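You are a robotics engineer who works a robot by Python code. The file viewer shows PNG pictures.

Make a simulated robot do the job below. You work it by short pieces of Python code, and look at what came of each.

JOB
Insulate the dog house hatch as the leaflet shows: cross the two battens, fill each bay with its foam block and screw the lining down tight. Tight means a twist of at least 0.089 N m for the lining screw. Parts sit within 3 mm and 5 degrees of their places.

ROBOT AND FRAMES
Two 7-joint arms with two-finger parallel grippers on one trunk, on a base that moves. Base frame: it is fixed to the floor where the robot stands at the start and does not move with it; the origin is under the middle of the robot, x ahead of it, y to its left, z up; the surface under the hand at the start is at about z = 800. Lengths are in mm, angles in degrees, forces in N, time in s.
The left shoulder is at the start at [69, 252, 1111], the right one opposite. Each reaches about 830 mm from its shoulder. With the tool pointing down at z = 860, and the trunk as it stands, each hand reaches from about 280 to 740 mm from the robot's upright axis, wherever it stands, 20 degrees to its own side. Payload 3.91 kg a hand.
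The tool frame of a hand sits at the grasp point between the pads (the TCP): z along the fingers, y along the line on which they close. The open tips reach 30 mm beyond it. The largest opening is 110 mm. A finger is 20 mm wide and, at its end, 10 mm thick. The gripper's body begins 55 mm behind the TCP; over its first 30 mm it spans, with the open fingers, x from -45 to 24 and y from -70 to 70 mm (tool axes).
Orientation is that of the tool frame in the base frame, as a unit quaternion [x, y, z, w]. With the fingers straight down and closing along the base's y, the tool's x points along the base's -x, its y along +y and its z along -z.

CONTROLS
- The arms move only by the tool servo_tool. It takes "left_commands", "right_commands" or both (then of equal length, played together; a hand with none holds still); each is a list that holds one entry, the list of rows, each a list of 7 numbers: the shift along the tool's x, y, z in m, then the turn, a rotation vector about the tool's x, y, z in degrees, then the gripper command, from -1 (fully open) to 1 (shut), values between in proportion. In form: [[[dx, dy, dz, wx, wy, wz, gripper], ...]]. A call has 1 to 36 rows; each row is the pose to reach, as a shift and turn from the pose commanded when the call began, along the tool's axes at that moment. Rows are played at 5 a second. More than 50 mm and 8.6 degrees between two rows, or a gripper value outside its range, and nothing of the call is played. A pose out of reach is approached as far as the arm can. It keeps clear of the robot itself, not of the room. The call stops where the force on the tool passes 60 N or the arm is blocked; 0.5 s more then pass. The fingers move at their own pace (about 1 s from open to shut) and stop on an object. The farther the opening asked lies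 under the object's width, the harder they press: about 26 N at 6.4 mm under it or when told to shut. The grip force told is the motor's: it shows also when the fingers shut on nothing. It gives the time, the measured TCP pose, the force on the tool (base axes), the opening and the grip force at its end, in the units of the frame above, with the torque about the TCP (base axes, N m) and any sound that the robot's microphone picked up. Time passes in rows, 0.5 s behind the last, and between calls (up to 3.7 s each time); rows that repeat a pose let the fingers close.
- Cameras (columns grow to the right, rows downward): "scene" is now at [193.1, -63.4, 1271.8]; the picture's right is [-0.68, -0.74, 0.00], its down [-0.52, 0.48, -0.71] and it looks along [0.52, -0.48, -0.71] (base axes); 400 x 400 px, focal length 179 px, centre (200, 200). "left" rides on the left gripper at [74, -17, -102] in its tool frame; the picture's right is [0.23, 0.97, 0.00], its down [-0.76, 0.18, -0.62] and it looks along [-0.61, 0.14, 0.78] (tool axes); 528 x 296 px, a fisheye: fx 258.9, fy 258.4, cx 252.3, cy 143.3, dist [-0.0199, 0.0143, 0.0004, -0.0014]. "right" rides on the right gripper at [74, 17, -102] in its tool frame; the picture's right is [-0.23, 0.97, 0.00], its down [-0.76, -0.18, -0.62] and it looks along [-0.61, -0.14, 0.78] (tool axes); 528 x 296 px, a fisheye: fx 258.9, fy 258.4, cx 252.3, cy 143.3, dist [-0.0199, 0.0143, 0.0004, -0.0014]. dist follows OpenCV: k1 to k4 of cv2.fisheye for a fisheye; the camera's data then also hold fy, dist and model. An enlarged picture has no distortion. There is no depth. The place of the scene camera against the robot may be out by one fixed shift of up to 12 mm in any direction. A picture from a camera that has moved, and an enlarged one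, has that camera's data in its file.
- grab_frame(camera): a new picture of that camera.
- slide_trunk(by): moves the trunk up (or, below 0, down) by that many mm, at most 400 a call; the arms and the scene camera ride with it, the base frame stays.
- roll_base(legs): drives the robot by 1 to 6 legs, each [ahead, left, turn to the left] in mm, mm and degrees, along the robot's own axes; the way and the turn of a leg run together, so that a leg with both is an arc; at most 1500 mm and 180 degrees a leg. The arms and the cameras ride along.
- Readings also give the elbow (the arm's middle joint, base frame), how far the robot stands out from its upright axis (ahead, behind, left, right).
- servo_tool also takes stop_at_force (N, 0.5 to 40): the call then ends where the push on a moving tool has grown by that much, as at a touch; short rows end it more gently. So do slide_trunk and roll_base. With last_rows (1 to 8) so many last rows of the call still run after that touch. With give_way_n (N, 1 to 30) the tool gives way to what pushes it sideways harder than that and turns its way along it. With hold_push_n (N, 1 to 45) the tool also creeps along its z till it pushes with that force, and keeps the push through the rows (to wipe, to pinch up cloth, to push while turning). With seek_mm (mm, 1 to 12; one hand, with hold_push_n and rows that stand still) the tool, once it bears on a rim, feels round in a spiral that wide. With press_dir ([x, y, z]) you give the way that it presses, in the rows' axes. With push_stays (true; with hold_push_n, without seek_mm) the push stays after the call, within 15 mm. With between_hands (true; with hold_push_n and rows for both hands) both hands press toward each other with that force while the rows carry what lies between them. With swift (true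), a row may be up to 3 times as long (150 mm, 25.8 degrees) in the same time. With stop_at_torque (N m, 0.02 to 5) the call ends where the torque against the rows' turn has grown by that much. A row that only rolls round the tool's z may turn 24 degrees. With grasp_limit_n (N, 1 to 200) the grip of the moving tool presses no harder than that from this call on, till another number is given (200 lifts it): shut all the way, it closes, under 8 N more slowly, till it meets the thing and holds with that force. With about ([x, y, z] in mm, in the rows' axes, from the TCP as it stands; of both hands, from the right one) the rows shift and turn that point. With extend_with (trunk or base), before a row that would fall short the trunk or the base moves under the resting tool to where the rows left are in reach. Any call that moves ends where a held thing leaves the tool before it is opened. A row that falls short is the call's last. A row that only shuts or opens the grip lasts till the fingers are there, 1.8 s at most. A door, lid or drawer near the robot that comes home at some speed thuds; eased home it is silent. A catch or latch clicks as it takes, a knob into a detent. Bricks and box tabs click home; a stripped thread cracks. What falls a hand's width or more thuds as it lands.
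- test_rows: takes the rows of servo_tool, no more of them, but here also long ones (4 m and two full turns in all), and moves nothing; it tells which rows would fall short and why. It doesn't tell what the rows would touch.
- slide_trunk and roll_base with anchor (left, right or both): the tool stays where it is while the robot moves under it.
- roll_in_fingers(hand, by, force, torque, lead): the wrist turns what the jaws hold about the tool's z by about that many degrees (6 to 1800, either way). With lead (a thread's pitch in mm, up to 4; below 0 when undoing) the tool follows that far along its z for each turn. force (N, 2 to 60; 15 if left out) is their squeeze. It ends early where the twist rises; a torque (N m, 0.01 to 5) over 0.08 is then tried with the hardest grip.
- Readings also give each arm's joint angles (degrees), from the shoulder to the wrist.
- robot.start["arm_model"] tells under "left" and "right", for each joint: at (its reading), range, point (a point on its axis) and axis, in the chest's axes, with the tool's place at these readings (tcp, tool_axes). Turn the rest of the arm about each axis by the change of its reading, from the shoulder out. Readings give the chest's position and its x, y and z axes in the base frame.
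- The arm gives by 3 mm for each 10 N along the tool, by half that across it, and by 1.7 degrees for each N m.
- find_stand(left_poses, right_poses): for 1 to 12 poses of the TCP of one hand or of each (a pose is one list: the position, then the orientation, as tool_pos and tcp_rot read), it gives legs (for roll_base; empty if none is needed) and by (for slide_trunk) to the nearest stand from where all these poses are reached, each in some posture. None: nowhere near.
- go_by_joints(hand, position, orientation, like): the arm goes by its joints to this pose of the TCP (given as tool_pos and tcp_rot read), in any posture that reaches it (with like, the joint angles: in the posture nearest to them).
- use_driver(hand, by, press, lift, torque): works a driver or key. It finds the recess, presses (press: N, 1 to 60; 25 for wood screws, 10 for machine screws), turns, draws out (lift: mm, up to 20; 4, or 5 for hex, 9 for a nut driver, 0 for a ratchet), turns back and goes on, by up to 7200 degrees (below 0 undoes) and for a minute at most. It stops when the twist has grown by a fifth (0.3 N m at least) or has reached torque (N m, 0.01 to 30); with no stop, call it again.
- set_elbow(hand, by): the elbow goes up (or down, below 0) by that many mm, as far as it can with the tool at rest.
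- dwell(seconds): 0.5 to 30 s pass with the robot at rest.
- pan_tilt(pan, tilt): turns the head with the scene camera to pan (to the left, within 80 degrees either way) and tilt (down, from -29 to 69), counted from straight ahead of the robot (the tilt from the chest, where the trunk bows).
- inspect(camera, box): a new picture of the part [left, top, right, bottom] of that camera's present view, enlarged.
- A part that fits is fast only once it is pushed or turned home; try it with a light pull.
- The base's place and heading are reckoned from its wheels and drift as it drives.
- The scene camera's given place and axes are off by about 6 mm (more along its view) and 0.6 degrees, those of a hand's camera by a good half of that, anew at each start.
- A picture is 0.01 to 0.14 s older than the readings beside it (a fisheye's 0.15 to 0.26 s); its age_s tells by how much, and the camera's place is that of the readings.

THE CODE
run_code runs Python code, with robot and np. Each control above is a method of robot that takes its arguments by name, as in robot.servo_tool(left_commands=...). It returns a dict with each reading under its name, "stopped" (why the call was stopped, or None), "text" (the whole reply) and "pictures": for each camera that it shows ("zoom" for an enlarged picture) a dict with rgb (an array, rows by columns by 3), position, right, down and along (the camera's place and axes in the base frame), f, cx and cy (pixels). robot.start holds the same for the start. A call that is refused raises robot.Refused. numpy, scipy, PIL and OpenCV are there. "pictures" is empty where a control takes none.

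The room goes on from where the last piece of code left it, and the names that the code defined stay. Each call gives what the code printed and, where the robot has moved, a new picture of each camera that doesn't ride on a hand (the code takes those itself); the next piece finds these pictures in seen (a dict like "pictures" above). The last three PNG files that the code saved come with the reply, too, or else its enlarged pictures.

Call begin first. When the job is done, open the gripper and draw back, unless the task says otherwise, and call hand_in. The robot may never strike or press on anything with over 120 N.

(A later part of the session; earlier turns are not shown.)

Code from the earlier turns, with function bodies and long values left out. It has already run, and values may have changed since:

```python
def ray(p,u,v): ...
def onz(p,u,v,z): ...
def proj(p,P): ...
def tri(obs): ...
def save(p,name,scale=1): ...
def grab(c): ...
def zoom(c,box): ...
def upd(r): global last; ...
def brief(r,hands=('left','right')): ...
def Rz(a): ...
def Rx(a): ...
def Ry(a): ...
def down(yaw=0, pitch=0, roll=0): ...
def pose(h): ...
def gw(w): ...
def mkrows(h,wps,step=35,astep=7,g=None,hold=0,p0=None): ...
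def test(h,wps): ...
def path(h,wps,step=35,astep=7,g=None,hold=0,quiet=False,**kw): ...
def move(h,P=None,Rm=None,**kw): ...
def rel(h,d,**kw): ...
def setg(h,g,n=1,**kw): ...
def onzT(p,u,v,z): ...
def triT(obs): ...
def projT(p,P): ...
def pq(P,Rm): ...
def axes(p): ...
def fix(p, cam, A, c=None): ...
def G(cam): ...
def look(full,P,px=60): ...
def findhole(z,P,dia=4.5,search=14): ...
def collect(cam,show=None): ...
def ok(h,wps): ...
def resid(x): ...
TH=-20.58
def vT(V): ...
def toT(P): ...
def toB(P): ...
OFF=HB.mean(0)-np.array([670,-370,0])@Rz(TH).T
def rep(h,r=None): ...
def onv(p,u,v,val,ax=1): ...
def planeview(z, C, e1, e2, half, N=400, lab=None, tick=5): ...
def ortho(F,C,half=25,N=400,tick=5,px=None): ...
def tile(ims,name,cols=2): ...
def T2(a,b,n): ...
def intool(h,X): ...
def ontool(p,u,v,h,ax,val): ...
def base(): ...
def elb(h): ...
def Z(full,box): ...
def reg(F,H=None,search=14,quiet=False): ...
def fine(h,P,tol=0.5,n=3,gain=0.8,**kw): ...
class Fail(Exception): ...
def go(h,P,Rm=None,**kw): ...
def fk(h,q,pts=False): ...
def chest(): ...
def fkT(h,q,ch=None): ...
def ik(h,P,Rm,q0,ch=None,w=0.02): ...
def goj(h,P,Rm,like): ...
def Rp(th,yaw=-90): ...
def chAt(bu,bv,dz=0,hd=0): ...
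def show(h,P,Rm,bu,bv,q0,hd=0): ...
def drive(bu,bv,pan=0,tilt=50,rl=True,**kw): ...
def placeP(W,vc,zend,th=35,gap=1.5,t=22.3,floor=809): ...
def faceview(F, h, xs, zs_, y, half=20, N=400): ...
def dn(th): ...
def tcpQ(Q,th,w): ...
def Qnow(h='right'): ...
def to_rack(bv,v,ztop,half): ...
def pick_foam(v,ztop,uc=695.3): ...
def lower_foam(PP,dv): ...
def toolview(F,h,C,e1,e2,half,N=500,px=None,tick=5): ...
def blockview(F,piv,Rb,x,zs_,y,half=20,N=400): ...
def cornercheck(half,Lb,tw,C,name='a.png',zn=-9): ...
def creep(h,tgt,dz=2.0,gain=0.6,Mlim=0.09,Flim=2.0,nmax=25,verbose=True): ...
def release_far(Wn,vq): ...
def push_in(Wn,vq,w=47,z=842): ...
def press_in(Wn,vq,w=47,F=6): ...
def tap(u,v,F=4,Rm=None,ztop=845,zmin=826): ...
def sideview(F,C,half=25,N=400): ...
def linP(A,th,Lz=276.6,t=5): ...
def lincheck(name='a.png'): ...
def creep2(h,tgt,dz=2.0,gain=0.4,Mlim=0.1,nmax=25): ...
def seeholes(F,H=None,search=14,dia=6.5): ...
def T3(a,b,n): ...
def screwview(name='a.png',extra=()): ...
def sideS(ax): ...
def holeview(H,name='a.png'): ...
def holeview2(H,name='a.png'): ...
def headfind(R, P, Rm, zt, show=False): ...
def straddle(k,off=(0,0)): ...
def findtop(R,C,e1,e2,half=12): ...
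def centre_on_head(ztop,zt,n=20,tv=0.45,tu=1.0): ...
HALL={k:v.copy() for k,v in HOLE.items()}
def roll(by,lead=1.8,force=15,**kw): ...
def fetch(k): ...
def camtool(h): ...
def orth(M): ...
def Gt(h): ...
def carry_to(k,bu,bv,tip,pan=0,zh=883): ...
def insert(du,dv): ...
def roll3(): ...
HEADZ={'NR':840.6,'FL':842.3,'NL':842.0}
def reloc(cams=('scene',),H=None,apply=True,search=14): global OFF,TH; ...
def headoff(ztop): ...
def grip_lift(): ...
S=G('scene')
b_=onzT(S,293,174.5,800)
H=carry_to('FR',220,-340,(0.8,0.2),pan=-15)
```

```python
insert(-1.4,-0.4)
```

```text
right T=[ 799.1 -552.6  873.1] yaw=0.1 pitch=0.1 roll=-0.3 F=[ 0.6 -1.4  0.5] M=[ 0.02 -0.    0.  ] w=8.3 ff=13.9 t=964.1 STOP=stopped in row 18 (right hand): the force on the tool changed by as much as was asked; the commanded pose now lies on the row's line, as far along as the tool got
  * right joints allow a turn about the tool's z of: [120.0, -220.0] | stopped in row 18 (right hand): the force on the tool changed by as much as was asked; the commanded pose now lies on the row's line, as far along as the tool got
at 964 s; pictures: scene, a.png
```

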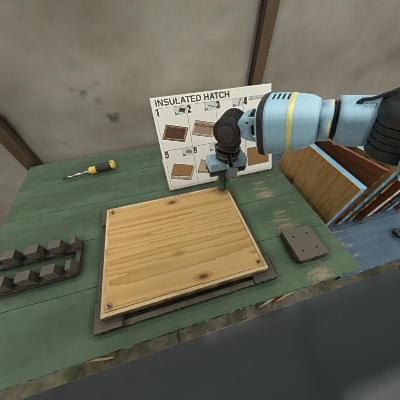

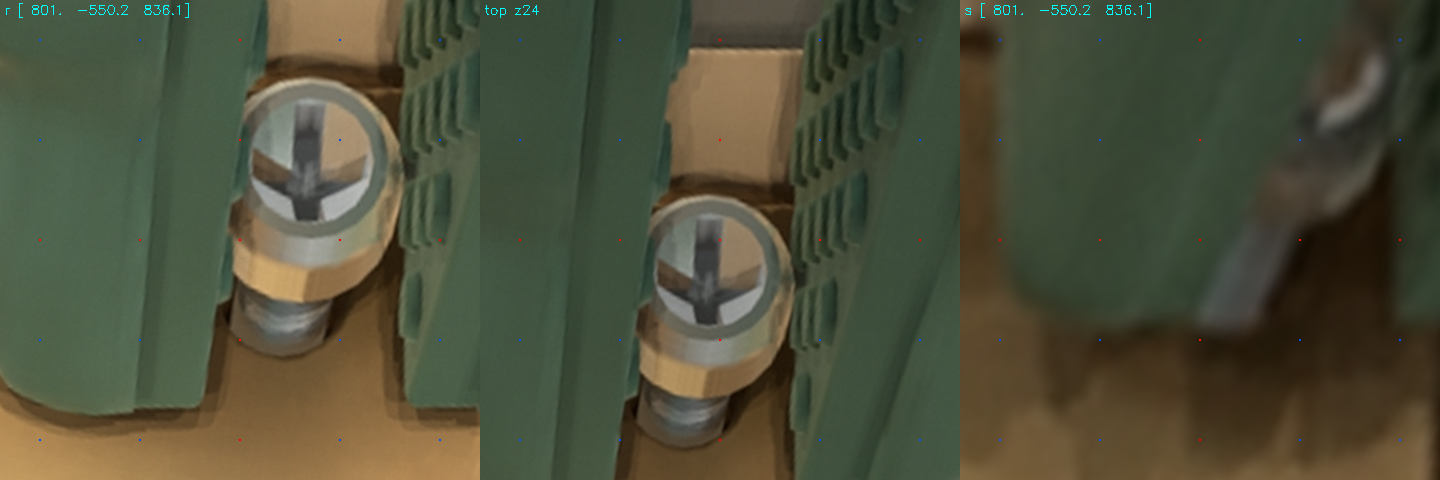

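```python
roll3()
HEADZ['FR']=842.0
r=rel('right',[-10,0,60],hold=1,quiet=True)
upd(robot.set_elbow(hand='right',by=150))
r=go('right',[640,-560,1050],down(0),hold=1,g=gw(60));elb('right');elb('left');rep('left')
```

```text
right T=[ 800.2 -552.1  870.3] yaw=-0.3 pitch=0.1 roll=-0.7 F=[0.1 0.2 0. ] M=[-0.03  0.02 -0.01] w=15.6 ff=0.0 t=996.7
  * fingers rolled: 540.0 | strokes: 5
right elbow [ 558. -739. 1011.] joints [90.7, 29.7, -59.9, 82.1, 64.1, -101.9, 43.7] chest [ 266. -346. 1140.]
right T=[ 800.  -553.2  868.7] yaw=-1.0 pitch=0.4 roll=-0.4 F=[-0.2  0.3 -0.2] M=[ 0.03 -0.01  0.01] w=15.0 ff=0.0 t=1031.3
  * fingers rolled: 540.0 | strokes: 5
right elbow [ 562. -749. 1025.] joints [92.9, 30.9, -64.4, 82.0, 67.0, -99.0, 45.6] chest [ 266. -344. 1142.]
right T=[ 640.8 -558.7 1050.5] yaw=-0.1 pitch=0.2 roll=-0.4 F=[ 0.3 -0.7  0.7] M=[ 0.03  0.   -0.03] w=59.8 ff=0.1 t=1035.8
  * right joints allow a turn about the tool's z of: [110.0, -240.0]
right elbow [ 497. -833. 1224.] joints [140.7, 49.9, -98.4, 119.4, 107.7, -91.5, 68.6] chest [ 265. -344. 1143.]
left elbow [ 430.  187. 1245.] joints [154.0, 62.5, -91.8, 106.8, -63.1, 114.1, -110.2] chest [ 265. -344. 1143.]
left T=[ 627.5   -6.6 1189.7] yaw=19.8 pitch=-0.1 roll=0.1 F=[ 0.1 -0.4  0.6] M=[-0.02  0.02  0.  ] w=109.9 ff=0.1 t=1035.8
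at 1036 s; pictures: scene, b.png
```

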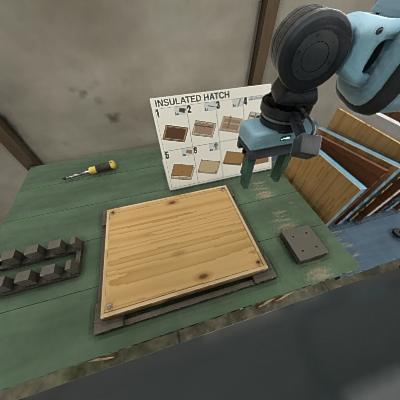

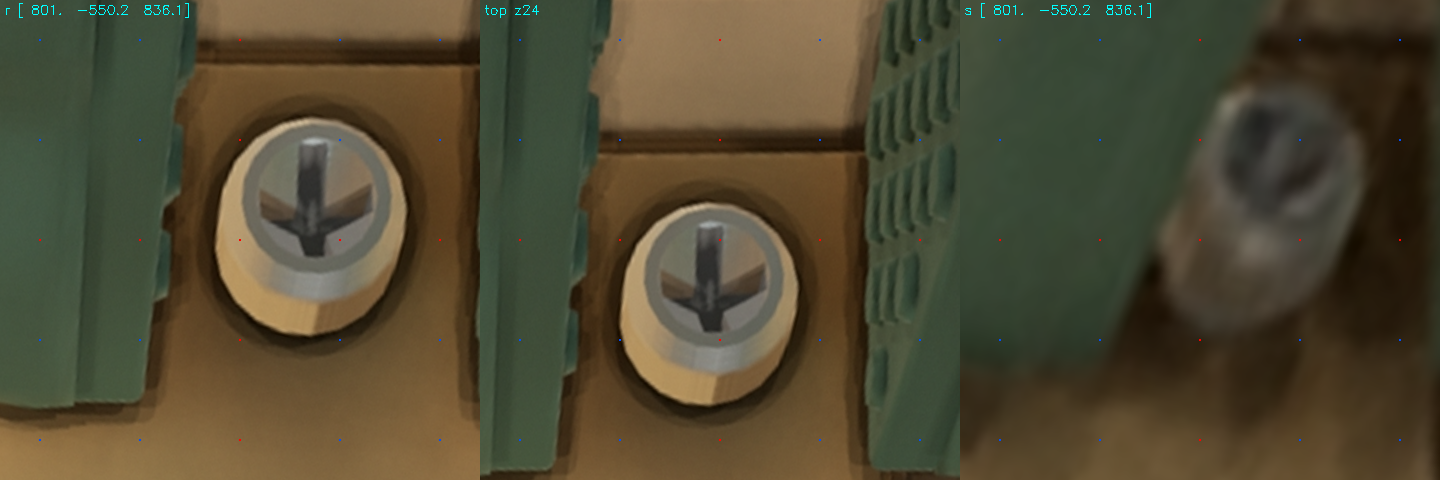

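```python
r=go('right',[560,-600,1080],down(0),hold=1,quiet=True)
r=go('left',[640,-60,1100],down(60),hold=1,g=gw(60));elb('left')
drive(370,-350,pan=10,tilt=45)
r=go('left',[1040,-110,960],down(90),hold=2);elb('left')
L=G('left');S=G('scene');save(L,'L.png',2)
tile([ortho(L,[1065,-135,814],70,700,10),ortho(S,[1060,-90,812],120,700,10)],'a.png')
```

```text
left T=[ 640.7  -61.2 1100.7] yaw=60.2 pitch=-0.0 roll=0.0 F=[-0.1  0.9  0. ] M=[-0.    0.01  0.01] w=60.3 ff=0.1 t=1038.6
  * left joints allow a turn about the tool's z of: [110.0, -240.0]
left elbow [ 453.  176. 1229.] joints [149.0, 59.4, -99.4, 116.0, -67.6, 99.2, -62.5] chest [ 266. -344. 1141.]
NL head 8.0 -6.5 0.09; FL head -1.0 -3.0 0.43; FR head -2.1 -2.8 0.64; dth 0 shift [-1.55 -2.9 ]
base (array([ 373. , -336.9]), np.float64(-0.09))
left T=[1039.1 -109.   959.1] yaw=90.1 pitch=0.1 roll=-0.1 F=[-0.6 -0.2  0. ] M=[0.02 0.04 0.02] w=60.3 ff=0.1 t=1044.4
  * left joints allow a turn about the tool's z of: [110.0, -240.0]
left elbow [ 758.    7. 1168.] joints [124.0, 22.1, -104.3, 51.7, -77.6, 85.1, -61.7] chest [ 420. -340. 1145.]
at 1044 s; pictures: scene, L.png, a.png
```

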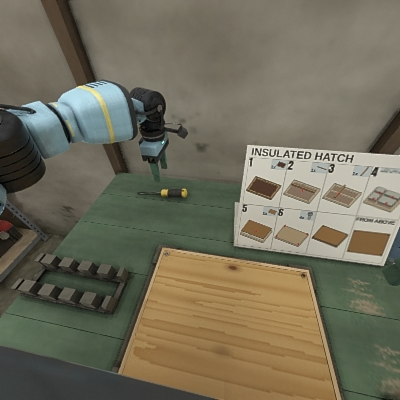

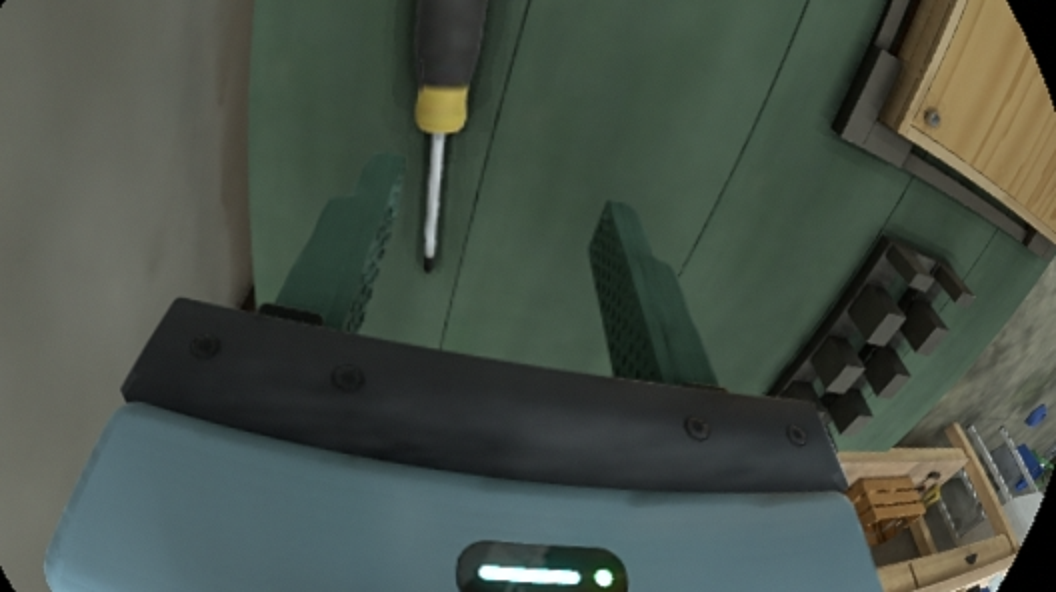

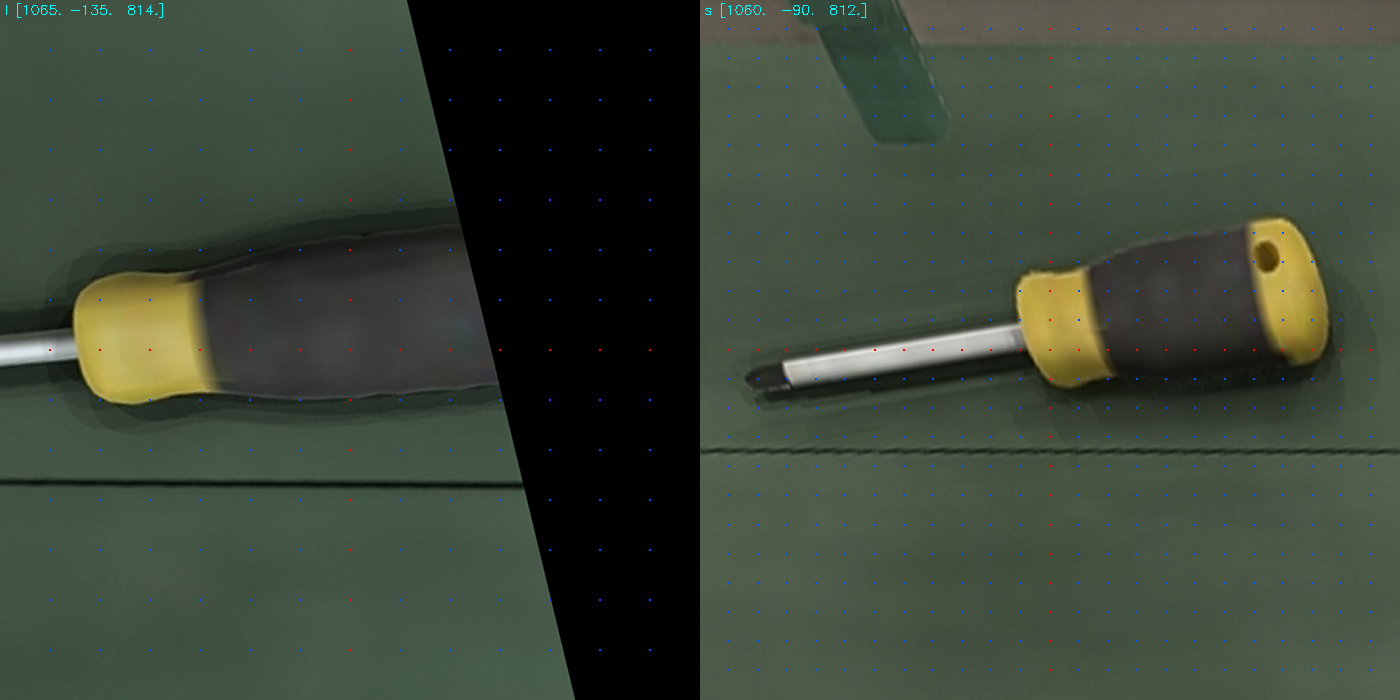

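```python
DRV0=dict(P=np.array([1069.3,-113,833.]),R=down(95.3))
test('left',[([1069.3,-113,900],down(95.3)),(DRV0['P'],None)])
r=go('left',[1069.3,-113,890],down(95.3),hold=2,g=gw(56));elb('left')
r=go('left',DRV0['P'],down(95.3),hold=2,step=6,stop_at_force=4);elb('left')
L=G('left');i1=L
r=setg('left',1.0,n=3,grasp_limit_n=200)
DRV0['P'],DRV0['R']=pose('left')
r=rel('left',[0,0,60],step=10,hold=2)
L=G('left');tile([i1,L],'a.png')
```

```text
test left every row is in reach
left T=[1070.3 -112.6  893.4] yaw=95.2 pitch=-0.3 roll=0.4 F=[-0.7 -0.3  0.8] M=[ 0.01  0.01 -0.05] w=56.3 ff=0.1 t=1045.6
  * left joints allow a turn about the tool's z of: [100.0, -240.0]
left elbow [ 768.  -55. 1119.] joints [115.0, 10.4, -104.0, 26.9, -77.8, 82.2, -68.9] chest [ 419. -340. 1145.]
left T=[1067.1 -114.1  830.1] yaw=95.2 pitch=-0.0 roll=-0.3 F=[ 0.2 -0.2 -0.4] M=[-0.04  0.01  0.  ] w=56.3 ff=0.1 t=1048.7
  * left joints allow a turn about the tool's z of: [100.0, -250.0]
left elbow [ 764.  -83. 1080.] joints [108.5, 6.3, -103.9, 18.3, -78.5, 77.3, -72.9] chest [ 420. -340. 1145.]
left T=[1067.1 -114.4  830.3] yaw=95.2 pitch=0.4 roll=-0.2 F=[0.8 0.5 0.1] M=[ 0.01 -0.02 -0.01] w=30.7 ff=26.1 t=1049.8
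  * left joints allow a turn about the tool's z of: [100.0, -250.0]
left T=[1068.8 -115.   891.6] yaw=95.2 pitch=0.3 roll=-0.2 F=[ 0.6  0.  -1.4] M=[-0.05 -0.04  0.  ] w=30.7 ff=26.0 t=1051.5
  * left joints allow a turn about the tool's z of: [100.0, -240.0]
at 1052 s; pictures: scene, a.png
```

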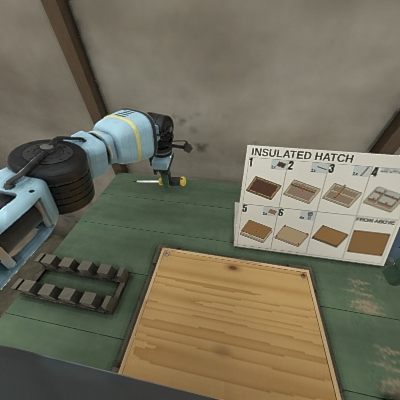

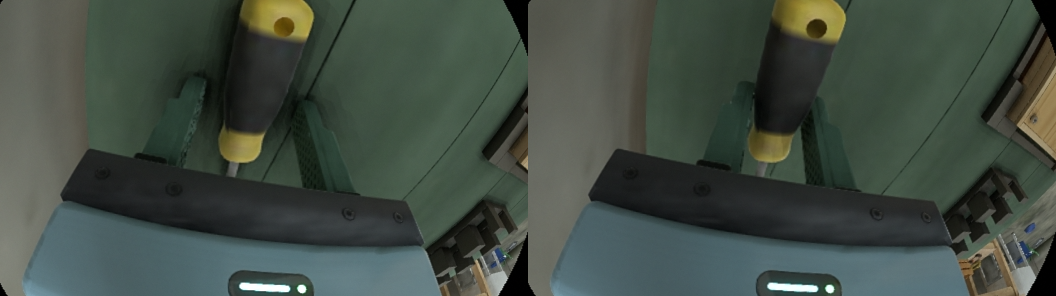

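```python
r=go('left',[950,-100,1020],down(90),hold=1,quiet=True)
r=go('left',[850,-120,1030],down(90),hold=1,quiet=True)
drive(110,-350,pan=0,tilt=40)
RL=Rx(-45)@down(90);PL=np.array([600,-290,1010.])
RR=Rx(45)@down(0);PR=PL+RL@np.array([50,0,15])
test('left',[(PL,RL)]);test('right',[(PR-100*RR[:,2],RR),(PR,RR)])
```

```text
NL head -1.3 0.5 0.36; FL head -2.3 0.1 0.36; FR head -2.2 -0.7 0.3; NR head -2.9 1.2 0.85; dth -0.162 shift [-2.19  0.3 ]
base (array([ 116.6, -357.3]), np.float64(0.27))
test left every row is in reach
test right every row is in reach
at 1058 s; pictures: scene, 1728_zoom.png, 1729_zoom.png, 1730_zoom.png
```

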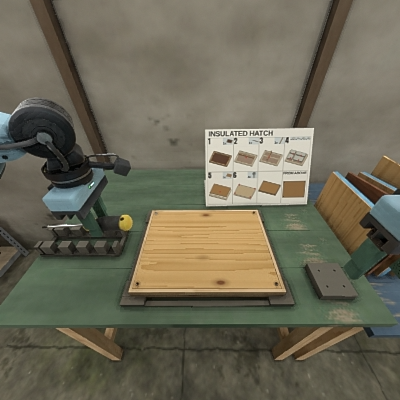

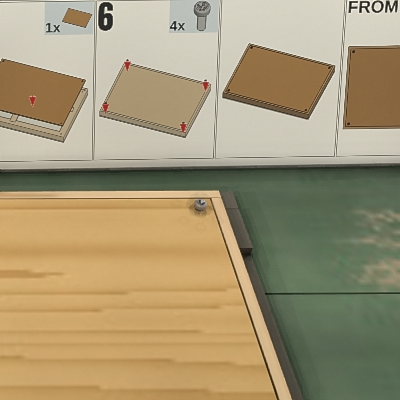

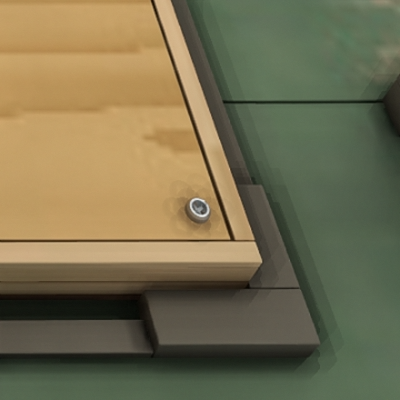

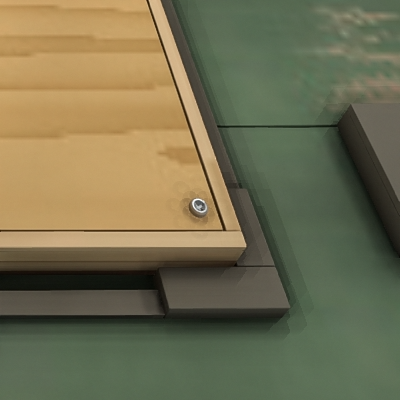

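```python
import inspect as _i
print(rep('left')); print(rep('right'))
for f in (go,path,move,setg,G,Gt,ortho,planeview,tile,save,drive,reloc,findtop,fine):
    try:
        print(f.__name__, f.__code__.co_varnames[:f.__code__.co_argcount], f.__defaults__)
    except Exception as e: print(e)
F=G('scene'); save(F,'s.png',2)
FL_=Gt('left'); save(FL_,'l.png',2)
print(RL,PL,RR,PR)
```

```text
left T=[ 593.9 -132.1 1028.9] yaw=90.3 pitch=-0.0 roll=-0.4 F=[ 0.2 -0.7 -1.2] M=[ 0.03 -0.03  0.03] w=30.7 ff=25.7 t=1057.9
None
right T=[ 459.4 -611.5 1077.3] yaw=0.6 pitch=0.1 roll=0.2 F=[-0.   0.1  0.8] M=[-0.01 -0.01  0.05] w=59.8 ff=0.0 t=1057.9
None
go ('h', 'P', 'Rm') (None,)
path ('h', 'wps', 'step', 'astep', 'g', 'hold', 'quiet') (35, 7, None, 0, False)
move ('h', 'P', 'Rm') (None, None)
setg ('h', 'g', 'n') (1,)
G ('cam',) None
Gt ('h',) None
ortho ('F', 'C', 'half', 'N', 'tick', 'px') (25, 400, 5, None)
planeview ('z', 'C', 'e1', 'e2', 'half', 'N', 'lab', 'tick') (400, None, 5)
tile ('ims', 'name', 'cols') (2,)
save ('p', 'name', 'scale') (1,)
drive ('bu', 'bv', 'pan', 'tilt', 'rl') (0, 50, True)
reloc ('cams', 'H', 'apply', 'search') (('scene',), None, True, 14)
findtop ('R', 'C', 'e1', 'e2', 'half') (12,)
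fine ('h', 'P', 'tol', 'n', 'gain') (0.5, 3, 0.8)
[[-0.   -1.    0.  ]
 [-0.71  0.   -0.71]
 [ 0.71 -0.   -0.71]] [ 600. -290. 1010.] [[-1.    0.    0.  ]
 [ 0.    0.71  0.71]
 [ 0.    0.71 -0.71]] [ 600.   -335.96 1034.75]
at 1058 s; pictures: s.png, l.png
```

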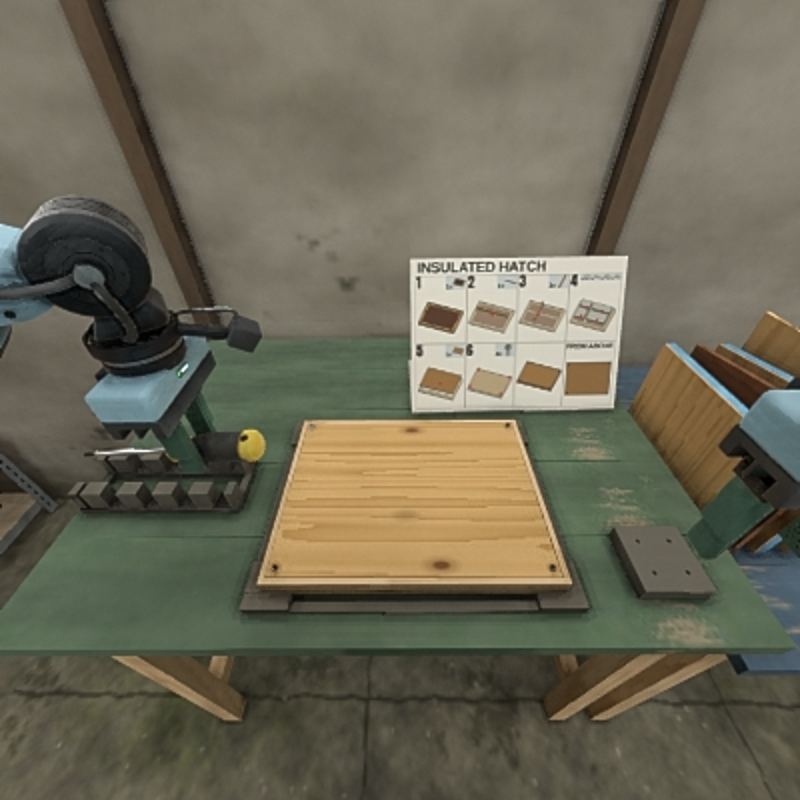

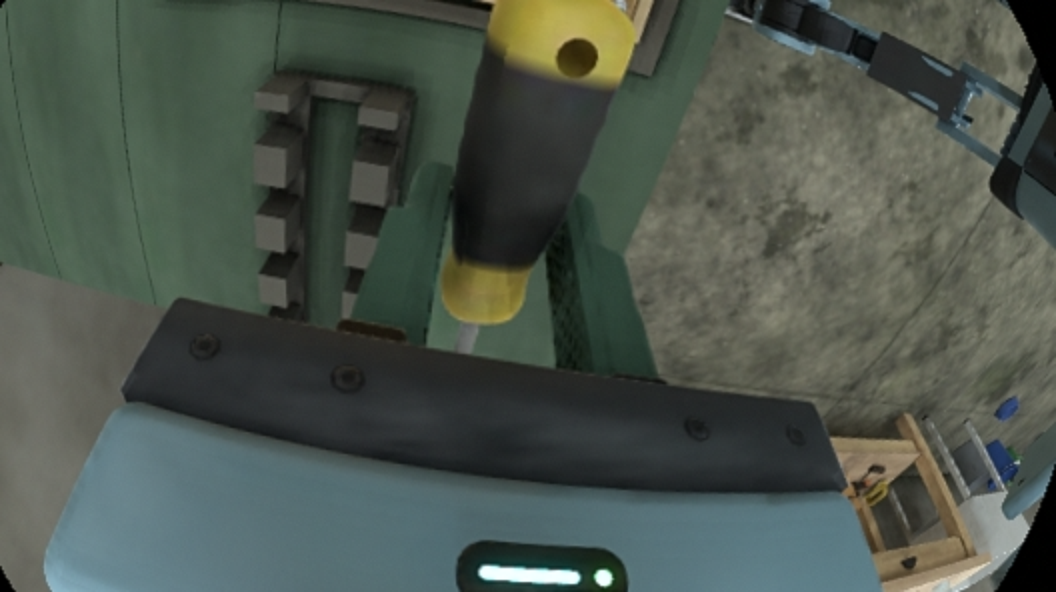

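```python
go('left',PL,RL,hold=1)
go('right',PR-100*RR[:,2],RR,g=gw(56),hold=2)
F=G('scene'); save(F,'s.png',2)
FR_=Gt('right'); save(FR_,'r.png',2)
FL_=Gt('left'); save(FL_,'l.png',2)
```

```text
left T=[ 599.1 -290.5 1011.3] yaw=90.3 pitch=-45.0 roll=-0.0 F=[ 0.1 -0.5  0. ] M=[-0.01  0.01 -0.03] w=30.6 ff=26.2 t=1059.8
  * left joints allow a turn about the tool's z of: [140.0, -260.0]
right T=[ 601.3 -404.4 1107.1] yaw=0.1 pitch=-0.1 roll=45.1 F=[ 0.2 -0.5  0.1] M=[0.02 0.03 0.01] w=55.9 ff=0.0 t=1061.9
  * right joints allow a turn about the tool's z of: [140.0, -240.0]
at 1062 s; pictures: scene, s.png, r.png, l.png
```

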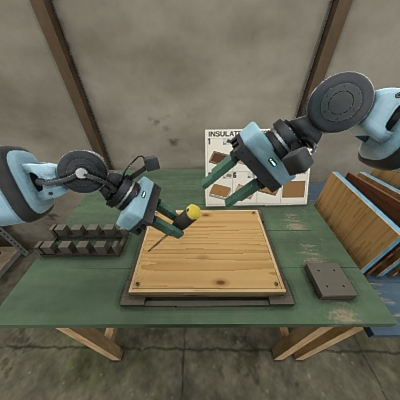

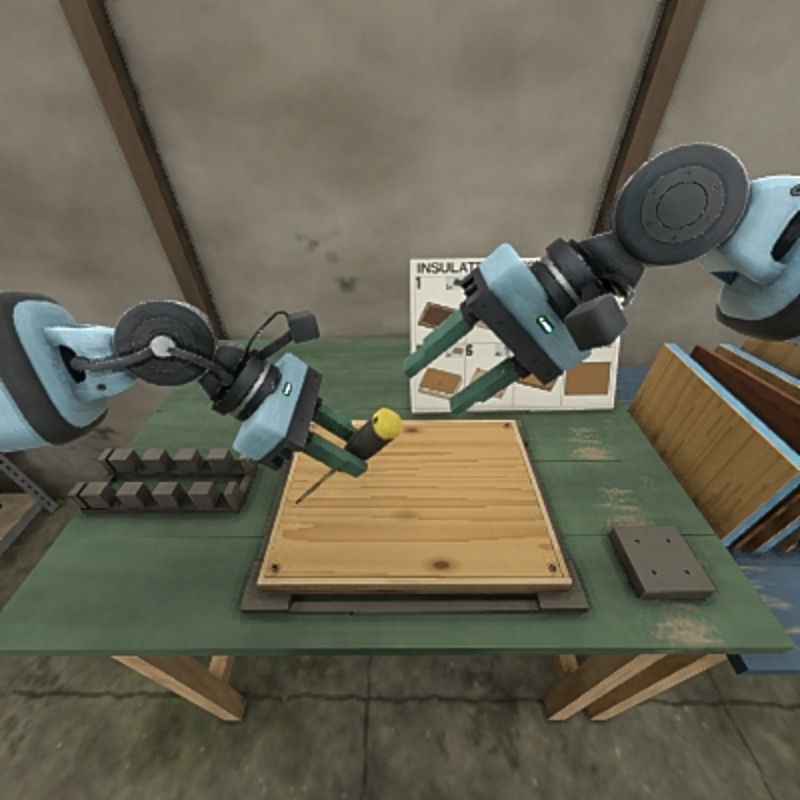

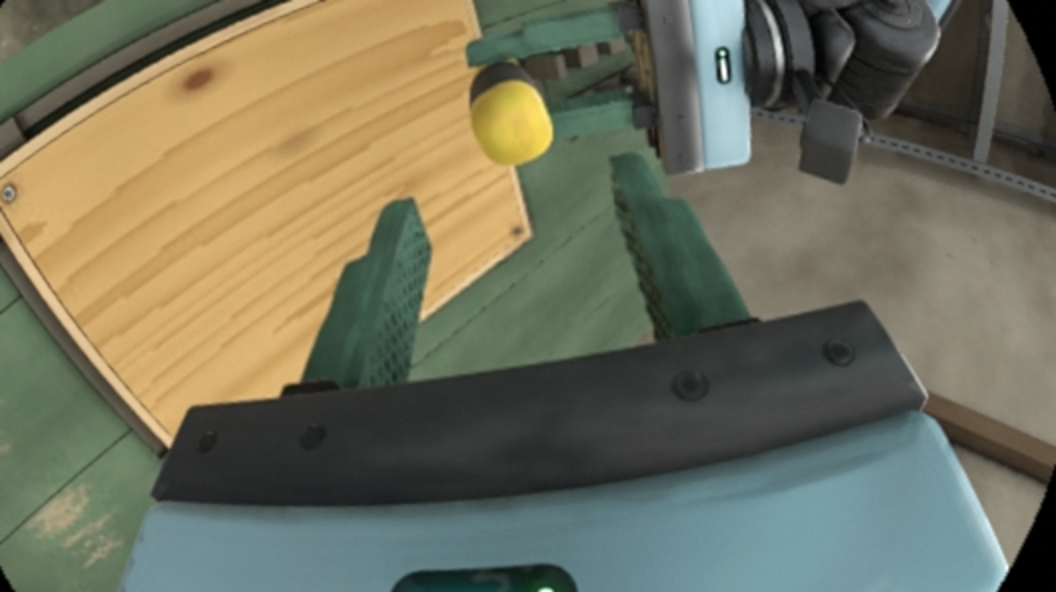

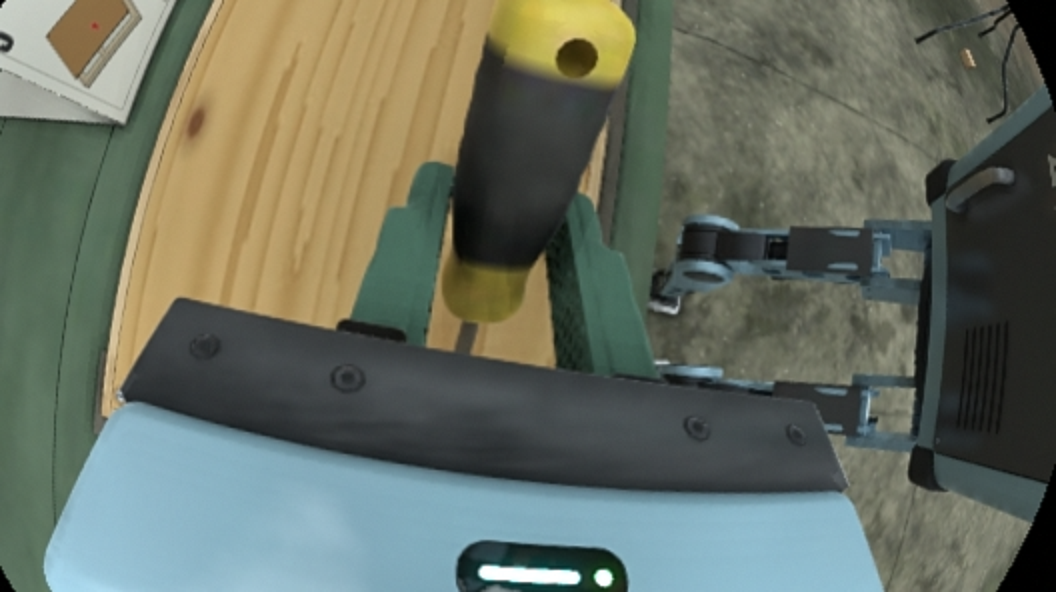

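```python
print(pose('left')); 
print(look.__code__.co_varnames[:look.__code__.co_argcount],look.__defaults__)
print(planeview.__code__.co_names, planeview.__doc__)
PLm,RLm=pose('left')[:2]
F=G('scene')
C=PLm+RLm@np.array([-25,0,15.])
z=look(F,C,90)
im1=planeview(z,C,RLm[:,0],-RLm[:,2],130,800,'scene xL,-zL',10)
tile([im1],'a.png',1)
save(z,'z.png')
```

```text
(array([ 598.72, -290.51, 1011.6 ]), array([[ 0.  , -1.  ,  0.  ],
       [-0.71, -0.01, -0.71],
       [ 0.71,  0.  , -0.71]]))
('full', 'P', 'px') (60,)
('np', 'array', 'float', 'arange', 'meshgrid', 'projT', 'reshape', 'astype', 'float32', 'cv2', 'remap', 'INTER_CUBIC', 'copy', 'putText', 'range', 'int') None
at 1062 s; pictures: a.png, z.png
```

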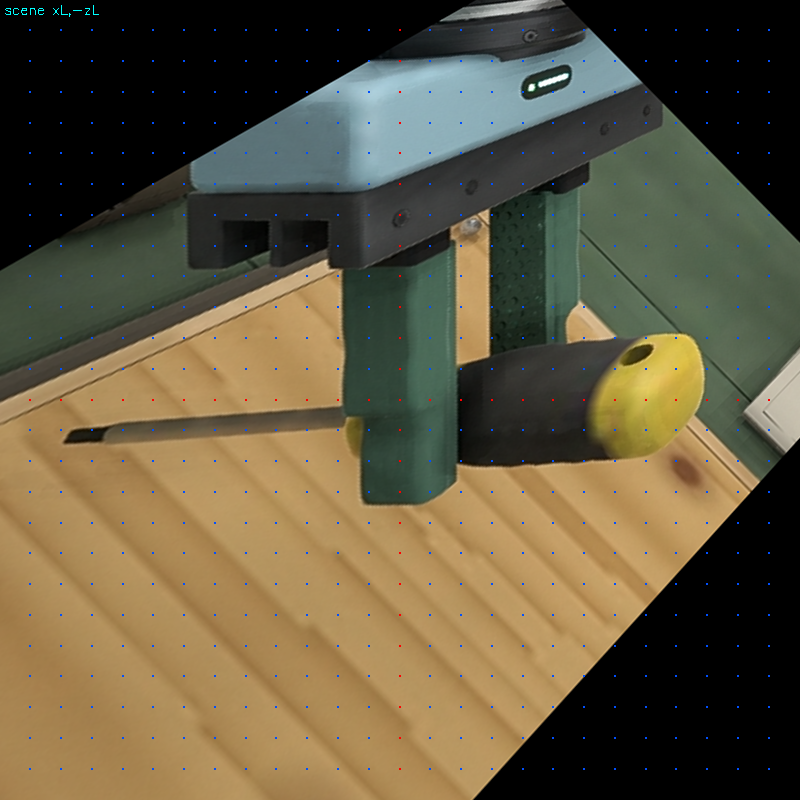

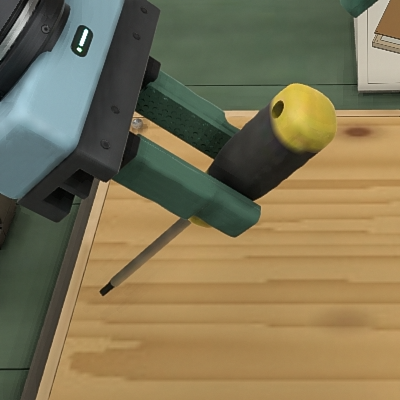

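```python
FR_=Gt('right')
Cb=PLm+RLm@np.array([60,0,13.])
z2=look(FR_,Cb,45); save(z2,'z2.png',2)
im2=planeview(z2,Cb,RLm[:,1],-RLm[:,2],30,600,'right yL,-zL',5)
FL_=Gt('left')
z3=look(FL_,PLm+RLm@np.array([20,0,15.]),110)
im3=planeview(z3,PLm+RLm@np.array([20,0,15.]),RLm[:,1],RLm[:,0],70,600,'left yL,xL',5)
tile([im2,im3],'a.png',2)
```

```text
at 1062 s; pictures: z2.png, a.png
```

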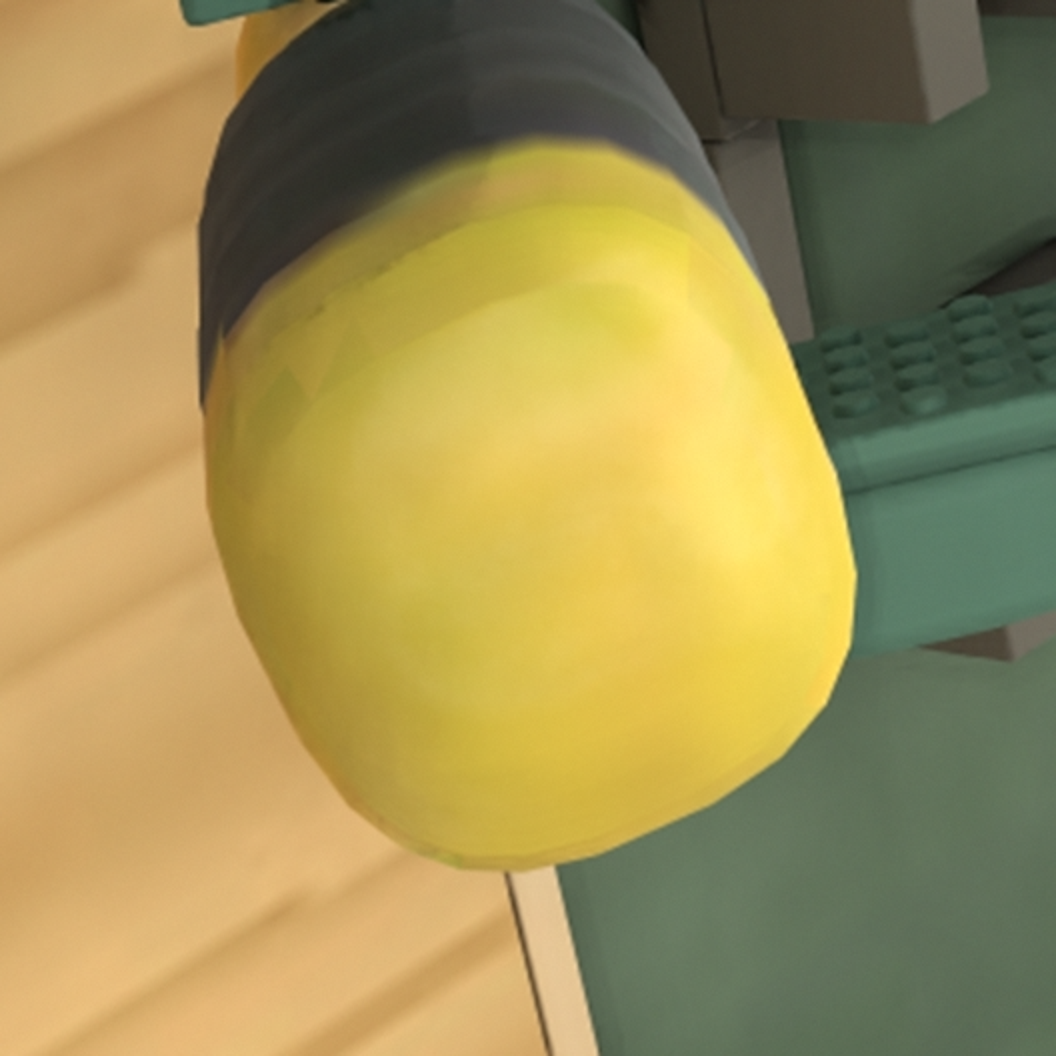

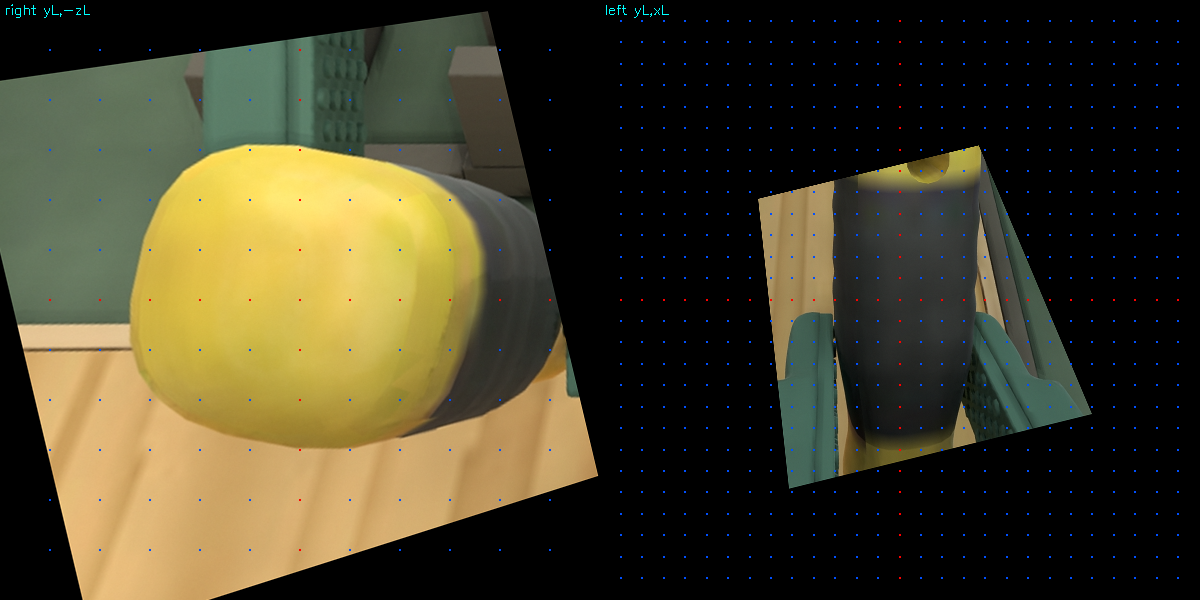

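```python
d=RLm@np.array([-0.997,0,0.078]); d/=np.linalg.norm(d)
n=RLm@np.array([0,np.sin(np.radians(12)),-np.cos(np.radians(12))]); n-=d*(n@d); n/=np.linalg.norm(n)
RR2=np.column_stack([np.cross(n,d),n,d]); print(RR2.round(3),np.linalg.det(RR2))
PR2=PLm+RLm@np.array([47,0,13.8])
go('right',PR2-70*d,RR2,g=gw(50),hold=1)
go('right',PR2-30*d,RR2,hold=1,stop_at_force=6)
F=G('scene'); z=look(F,PR2,90); save(z,'z.png',2)
FR_=Gt('right'); save(FR_,'r.png',2)
```

```text
[[-0.98 -0.21 -0.  ]
 [-0.16  0.74  0.65]
 [-0.14  0.64 -0.76]] 1.0
right T=[ 600.9 -380.  1088.5] yaw=9.4 pitch=7.9 roll=40.2 F=[-0.2 -0.1  1.2] M=[-0.02 -0.01  0.03] w=49.7 ff=0.0 t=1062.8
  * right joints allow a turn about the tool's z of: [150.0, -230.0]
right T=[ 596.  -352.9 1056.9] yaw=9.4 pitch=7.8 roll=39.7 F=[ 0.4 -0.8 -0.4] M=[-0.03 -0.01 -0.03] w=49.7 ff=0.2 t=1064.9
  * right joints allow a turn about the tool's z of: [150.0, -230.0]
at 1065 s; pictures: scene, z.png, r.png
```

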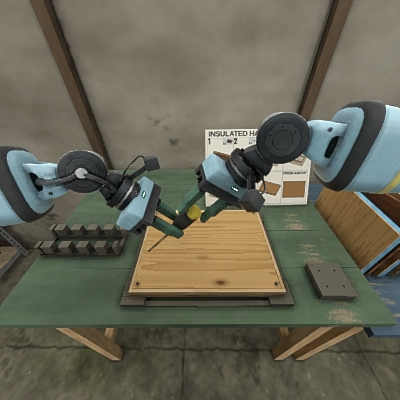

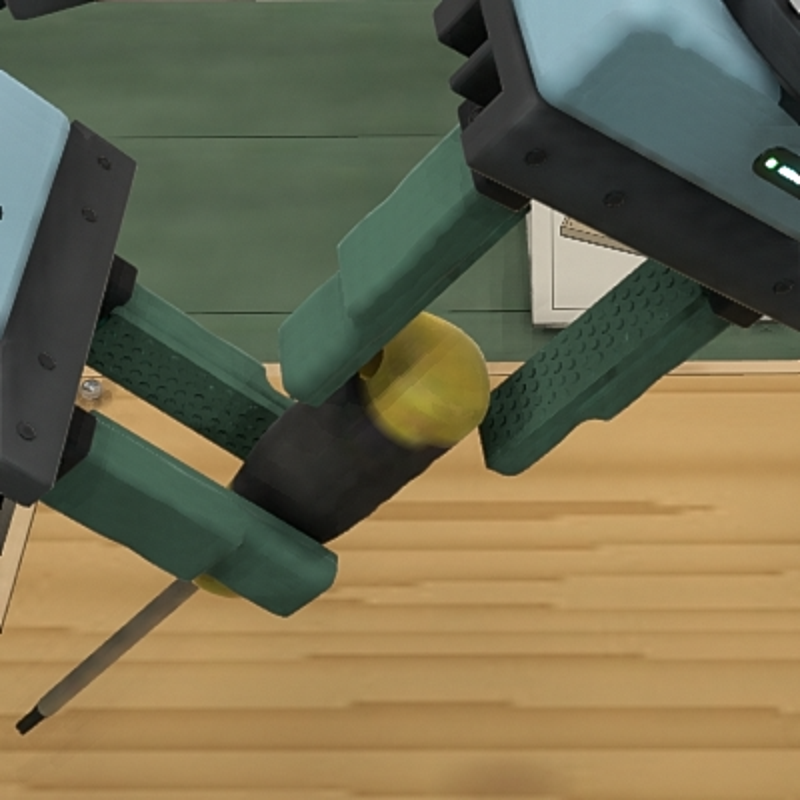

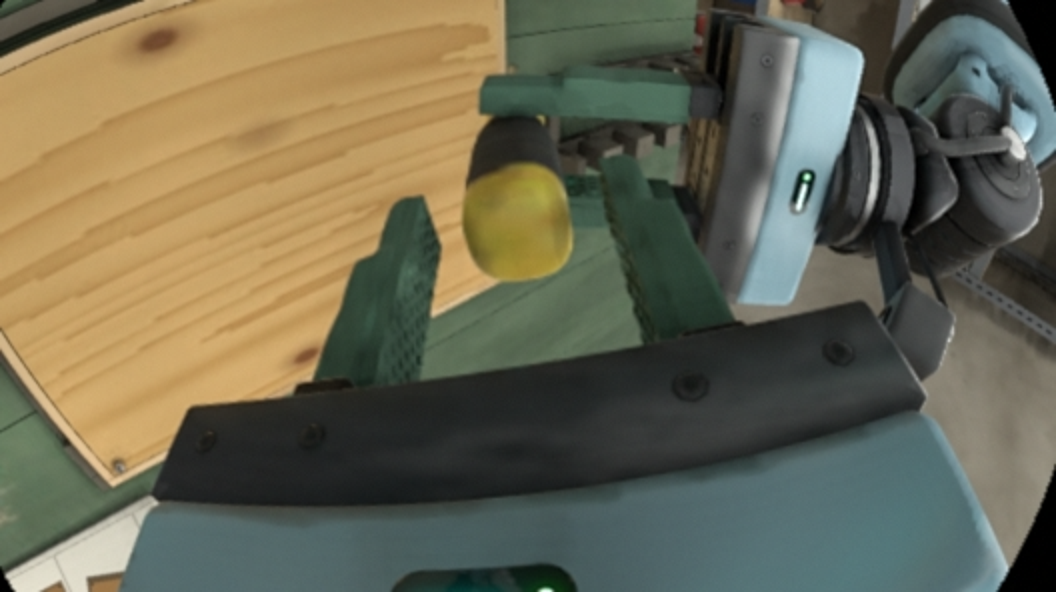

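```python
go('right',PR2,RR2,hold=1,stop_at_force=6)
fine('right',PR2)
PRm,RRm=pose('right')
FR_=Gt('right')
Cb=PRm+RRm@np.array([0,0,-13.])
z2=look(FR_,Cb,100)
im2=planeview(z2,Cb,RRm[:,1],-RRm[:,0],30,600,'right yR,-xR z=-13',5)
im3=planeview(z2,PRm+RRm@np.array([0,0,5.]),RRm[:,1],RRm[:,2],40,600,'right yR,zR',5)
F=G('scene'); z=look(F,PR2+40*d,100)
im4=planeview(z,PRm+RRm@np.array([0,0,80.]),RRm[:,1],-RRm[:,2],120,600,'scene yR,-zR',10)
tile([im2,im3,im4],'a.png',3)
print(RRm.T@(PR2-PRm))
```

```text
right T=[ 600.6 -334.5 1033.8] yaw=9.2 pitch=7.8 roll=40.2 F=[ 0.6 -0.6  0.5] M=[-0.    0.01  0.  ] w=49.7 ff=0.0 t=1066.8
  * right joints allow a turn about the tool's z of: [150.0, -230.0]
right T=[ 598.3 -333.9 1036.2] yaw=9.3 pitch=7.8 roll=40.1 F=[-0.6  0.3  0.1] M=[-0.02 -0.01 -0.03] w=49.7 ff=0.0 t=1068.2
[-0.52 -0.65  1.17]
at 1068 s; pictures: scene, a.png
```

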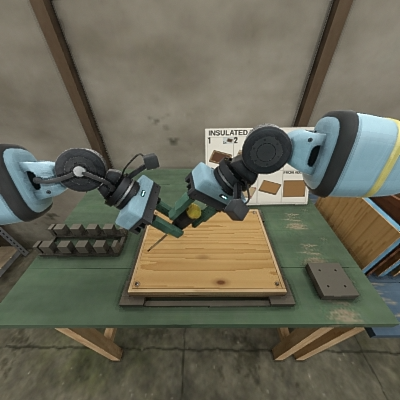

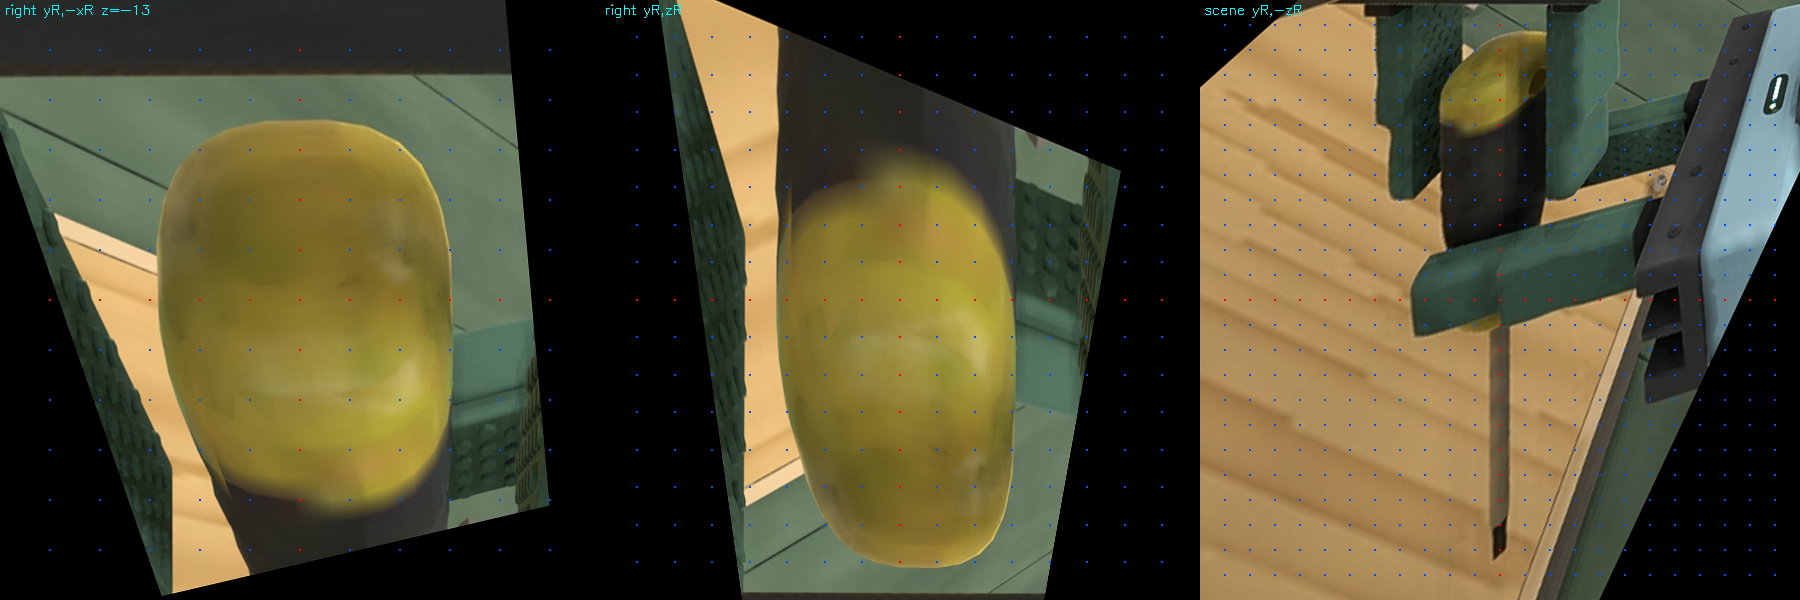

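```python
setg('right',gw(36),n=2,grasp_limit_n=200)
setg('right',1,n=3,grasp_limit_n=200)
rep('left');rep('right')
HO={'PL':pose('left'),'PR':pose('right')}
```

```text
right T=[ 598.5 -333.5 1036.6] yaw=9.9 pitch=7.8 roll=40.3 F=[ 0.6 -0.4 -0.5] M=[ 0.01 -0.03  0.02] w=35.8 ff=0.2 t=1069.0
  * right joints allow a turn about the tool's z of: [150.0, -230.0]
right T=[ 598.  -333.5 1036.4] yaw=9.9 pitch=7.9 roll=39.9 F=[ 0.4 -2.6  0. ] M=[-0.08  0.03 -0.04] w=29.1 ff=25.3 t=1070.0
  * right joints allow a turn about the tool's z of: [150.0, -230.0]
left T=[ 599.2 -289.  1010.2] yaw=90.4 pitch=-45.1 roll=0.1 F=[-0.2  1.6 -0.2] M=[-0.01  0.02 -0.01] w=30.6 ff=26.1 t=1070.0
right T=[ 598.  -333.5 1036.4] yaw=9.9 pitch=7.9 roll=39.9 F=[ 0.4 -2.6  0. ] M=[-0.08  0.03 -0.04] w=29.1 ff=25.3 t=1070.0
at 1070 s; pictures: scene
```

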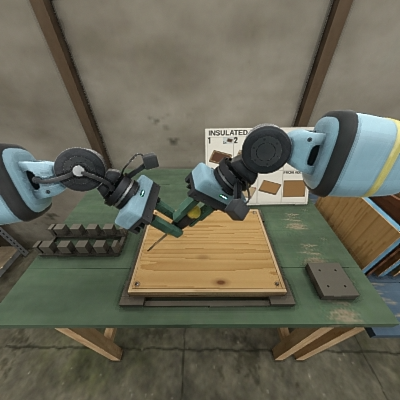

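```python
setg('left',gw(52),n=3)
PLm,RLm=pose('left')
go('left',PLm-70*RLm[:,2],RLm,hold=1,stop_at_force=8)
rep('right')
PRm,RRm=pose('right')
F=G('scene'); z=look(F,PRm+80*RRm[:,2],100)
im4=planeview(z,PRm+RRm@np.array([0,0,80.]),RRm[:,1],-RRm[:,2],120,720,'scene yR,-zR',10)
FL_=Gt('left'); z=look(FL_,PRm+80*RRm[:,2],200)
im5=planeview(z,PRm+RRm@np.array([0,0,80.]),RRm[:,0],-RRm[:,2],120,720,'left xR,-zR',10)
tile([im4,im5],'a.png',2); save(FL_,'l.png',2)
```

```text
left T=[ 599.4 -289.3 1010.1] yaw=90.4 pitch=-45.1 roll=0.1 F=[-0.  -0.5 -0.1] M=[ 0.02 -0.02 -0.03] w=51.5 ff=0.0 t=1071.2
  * left joints allow a turn about the tool's z of: [140.0, -260.0]
left T=[ 599.  -240.5 1062.8] yaw=89.9 pitch=-45.0 roll=0.1 F=[-0.1  0.4 -0.5] M=[-0.03 -0.   -0.03] w=51.5 ff=0.1 t=1074.5
  * left joints allow a turn about the tool's z of: [140.0, -250.0]
right T=[ 598.7 -332.3 1036.5] yaw=9.8 pitch=7.7 roll=40.1 F=[ 0.2  0.3 -0.3] M=[-0.05  0.01  0.  ] w=29.1 ff=25.5 t=1074.5
at 1075 s; pictures: scene, a.png, l.png
```

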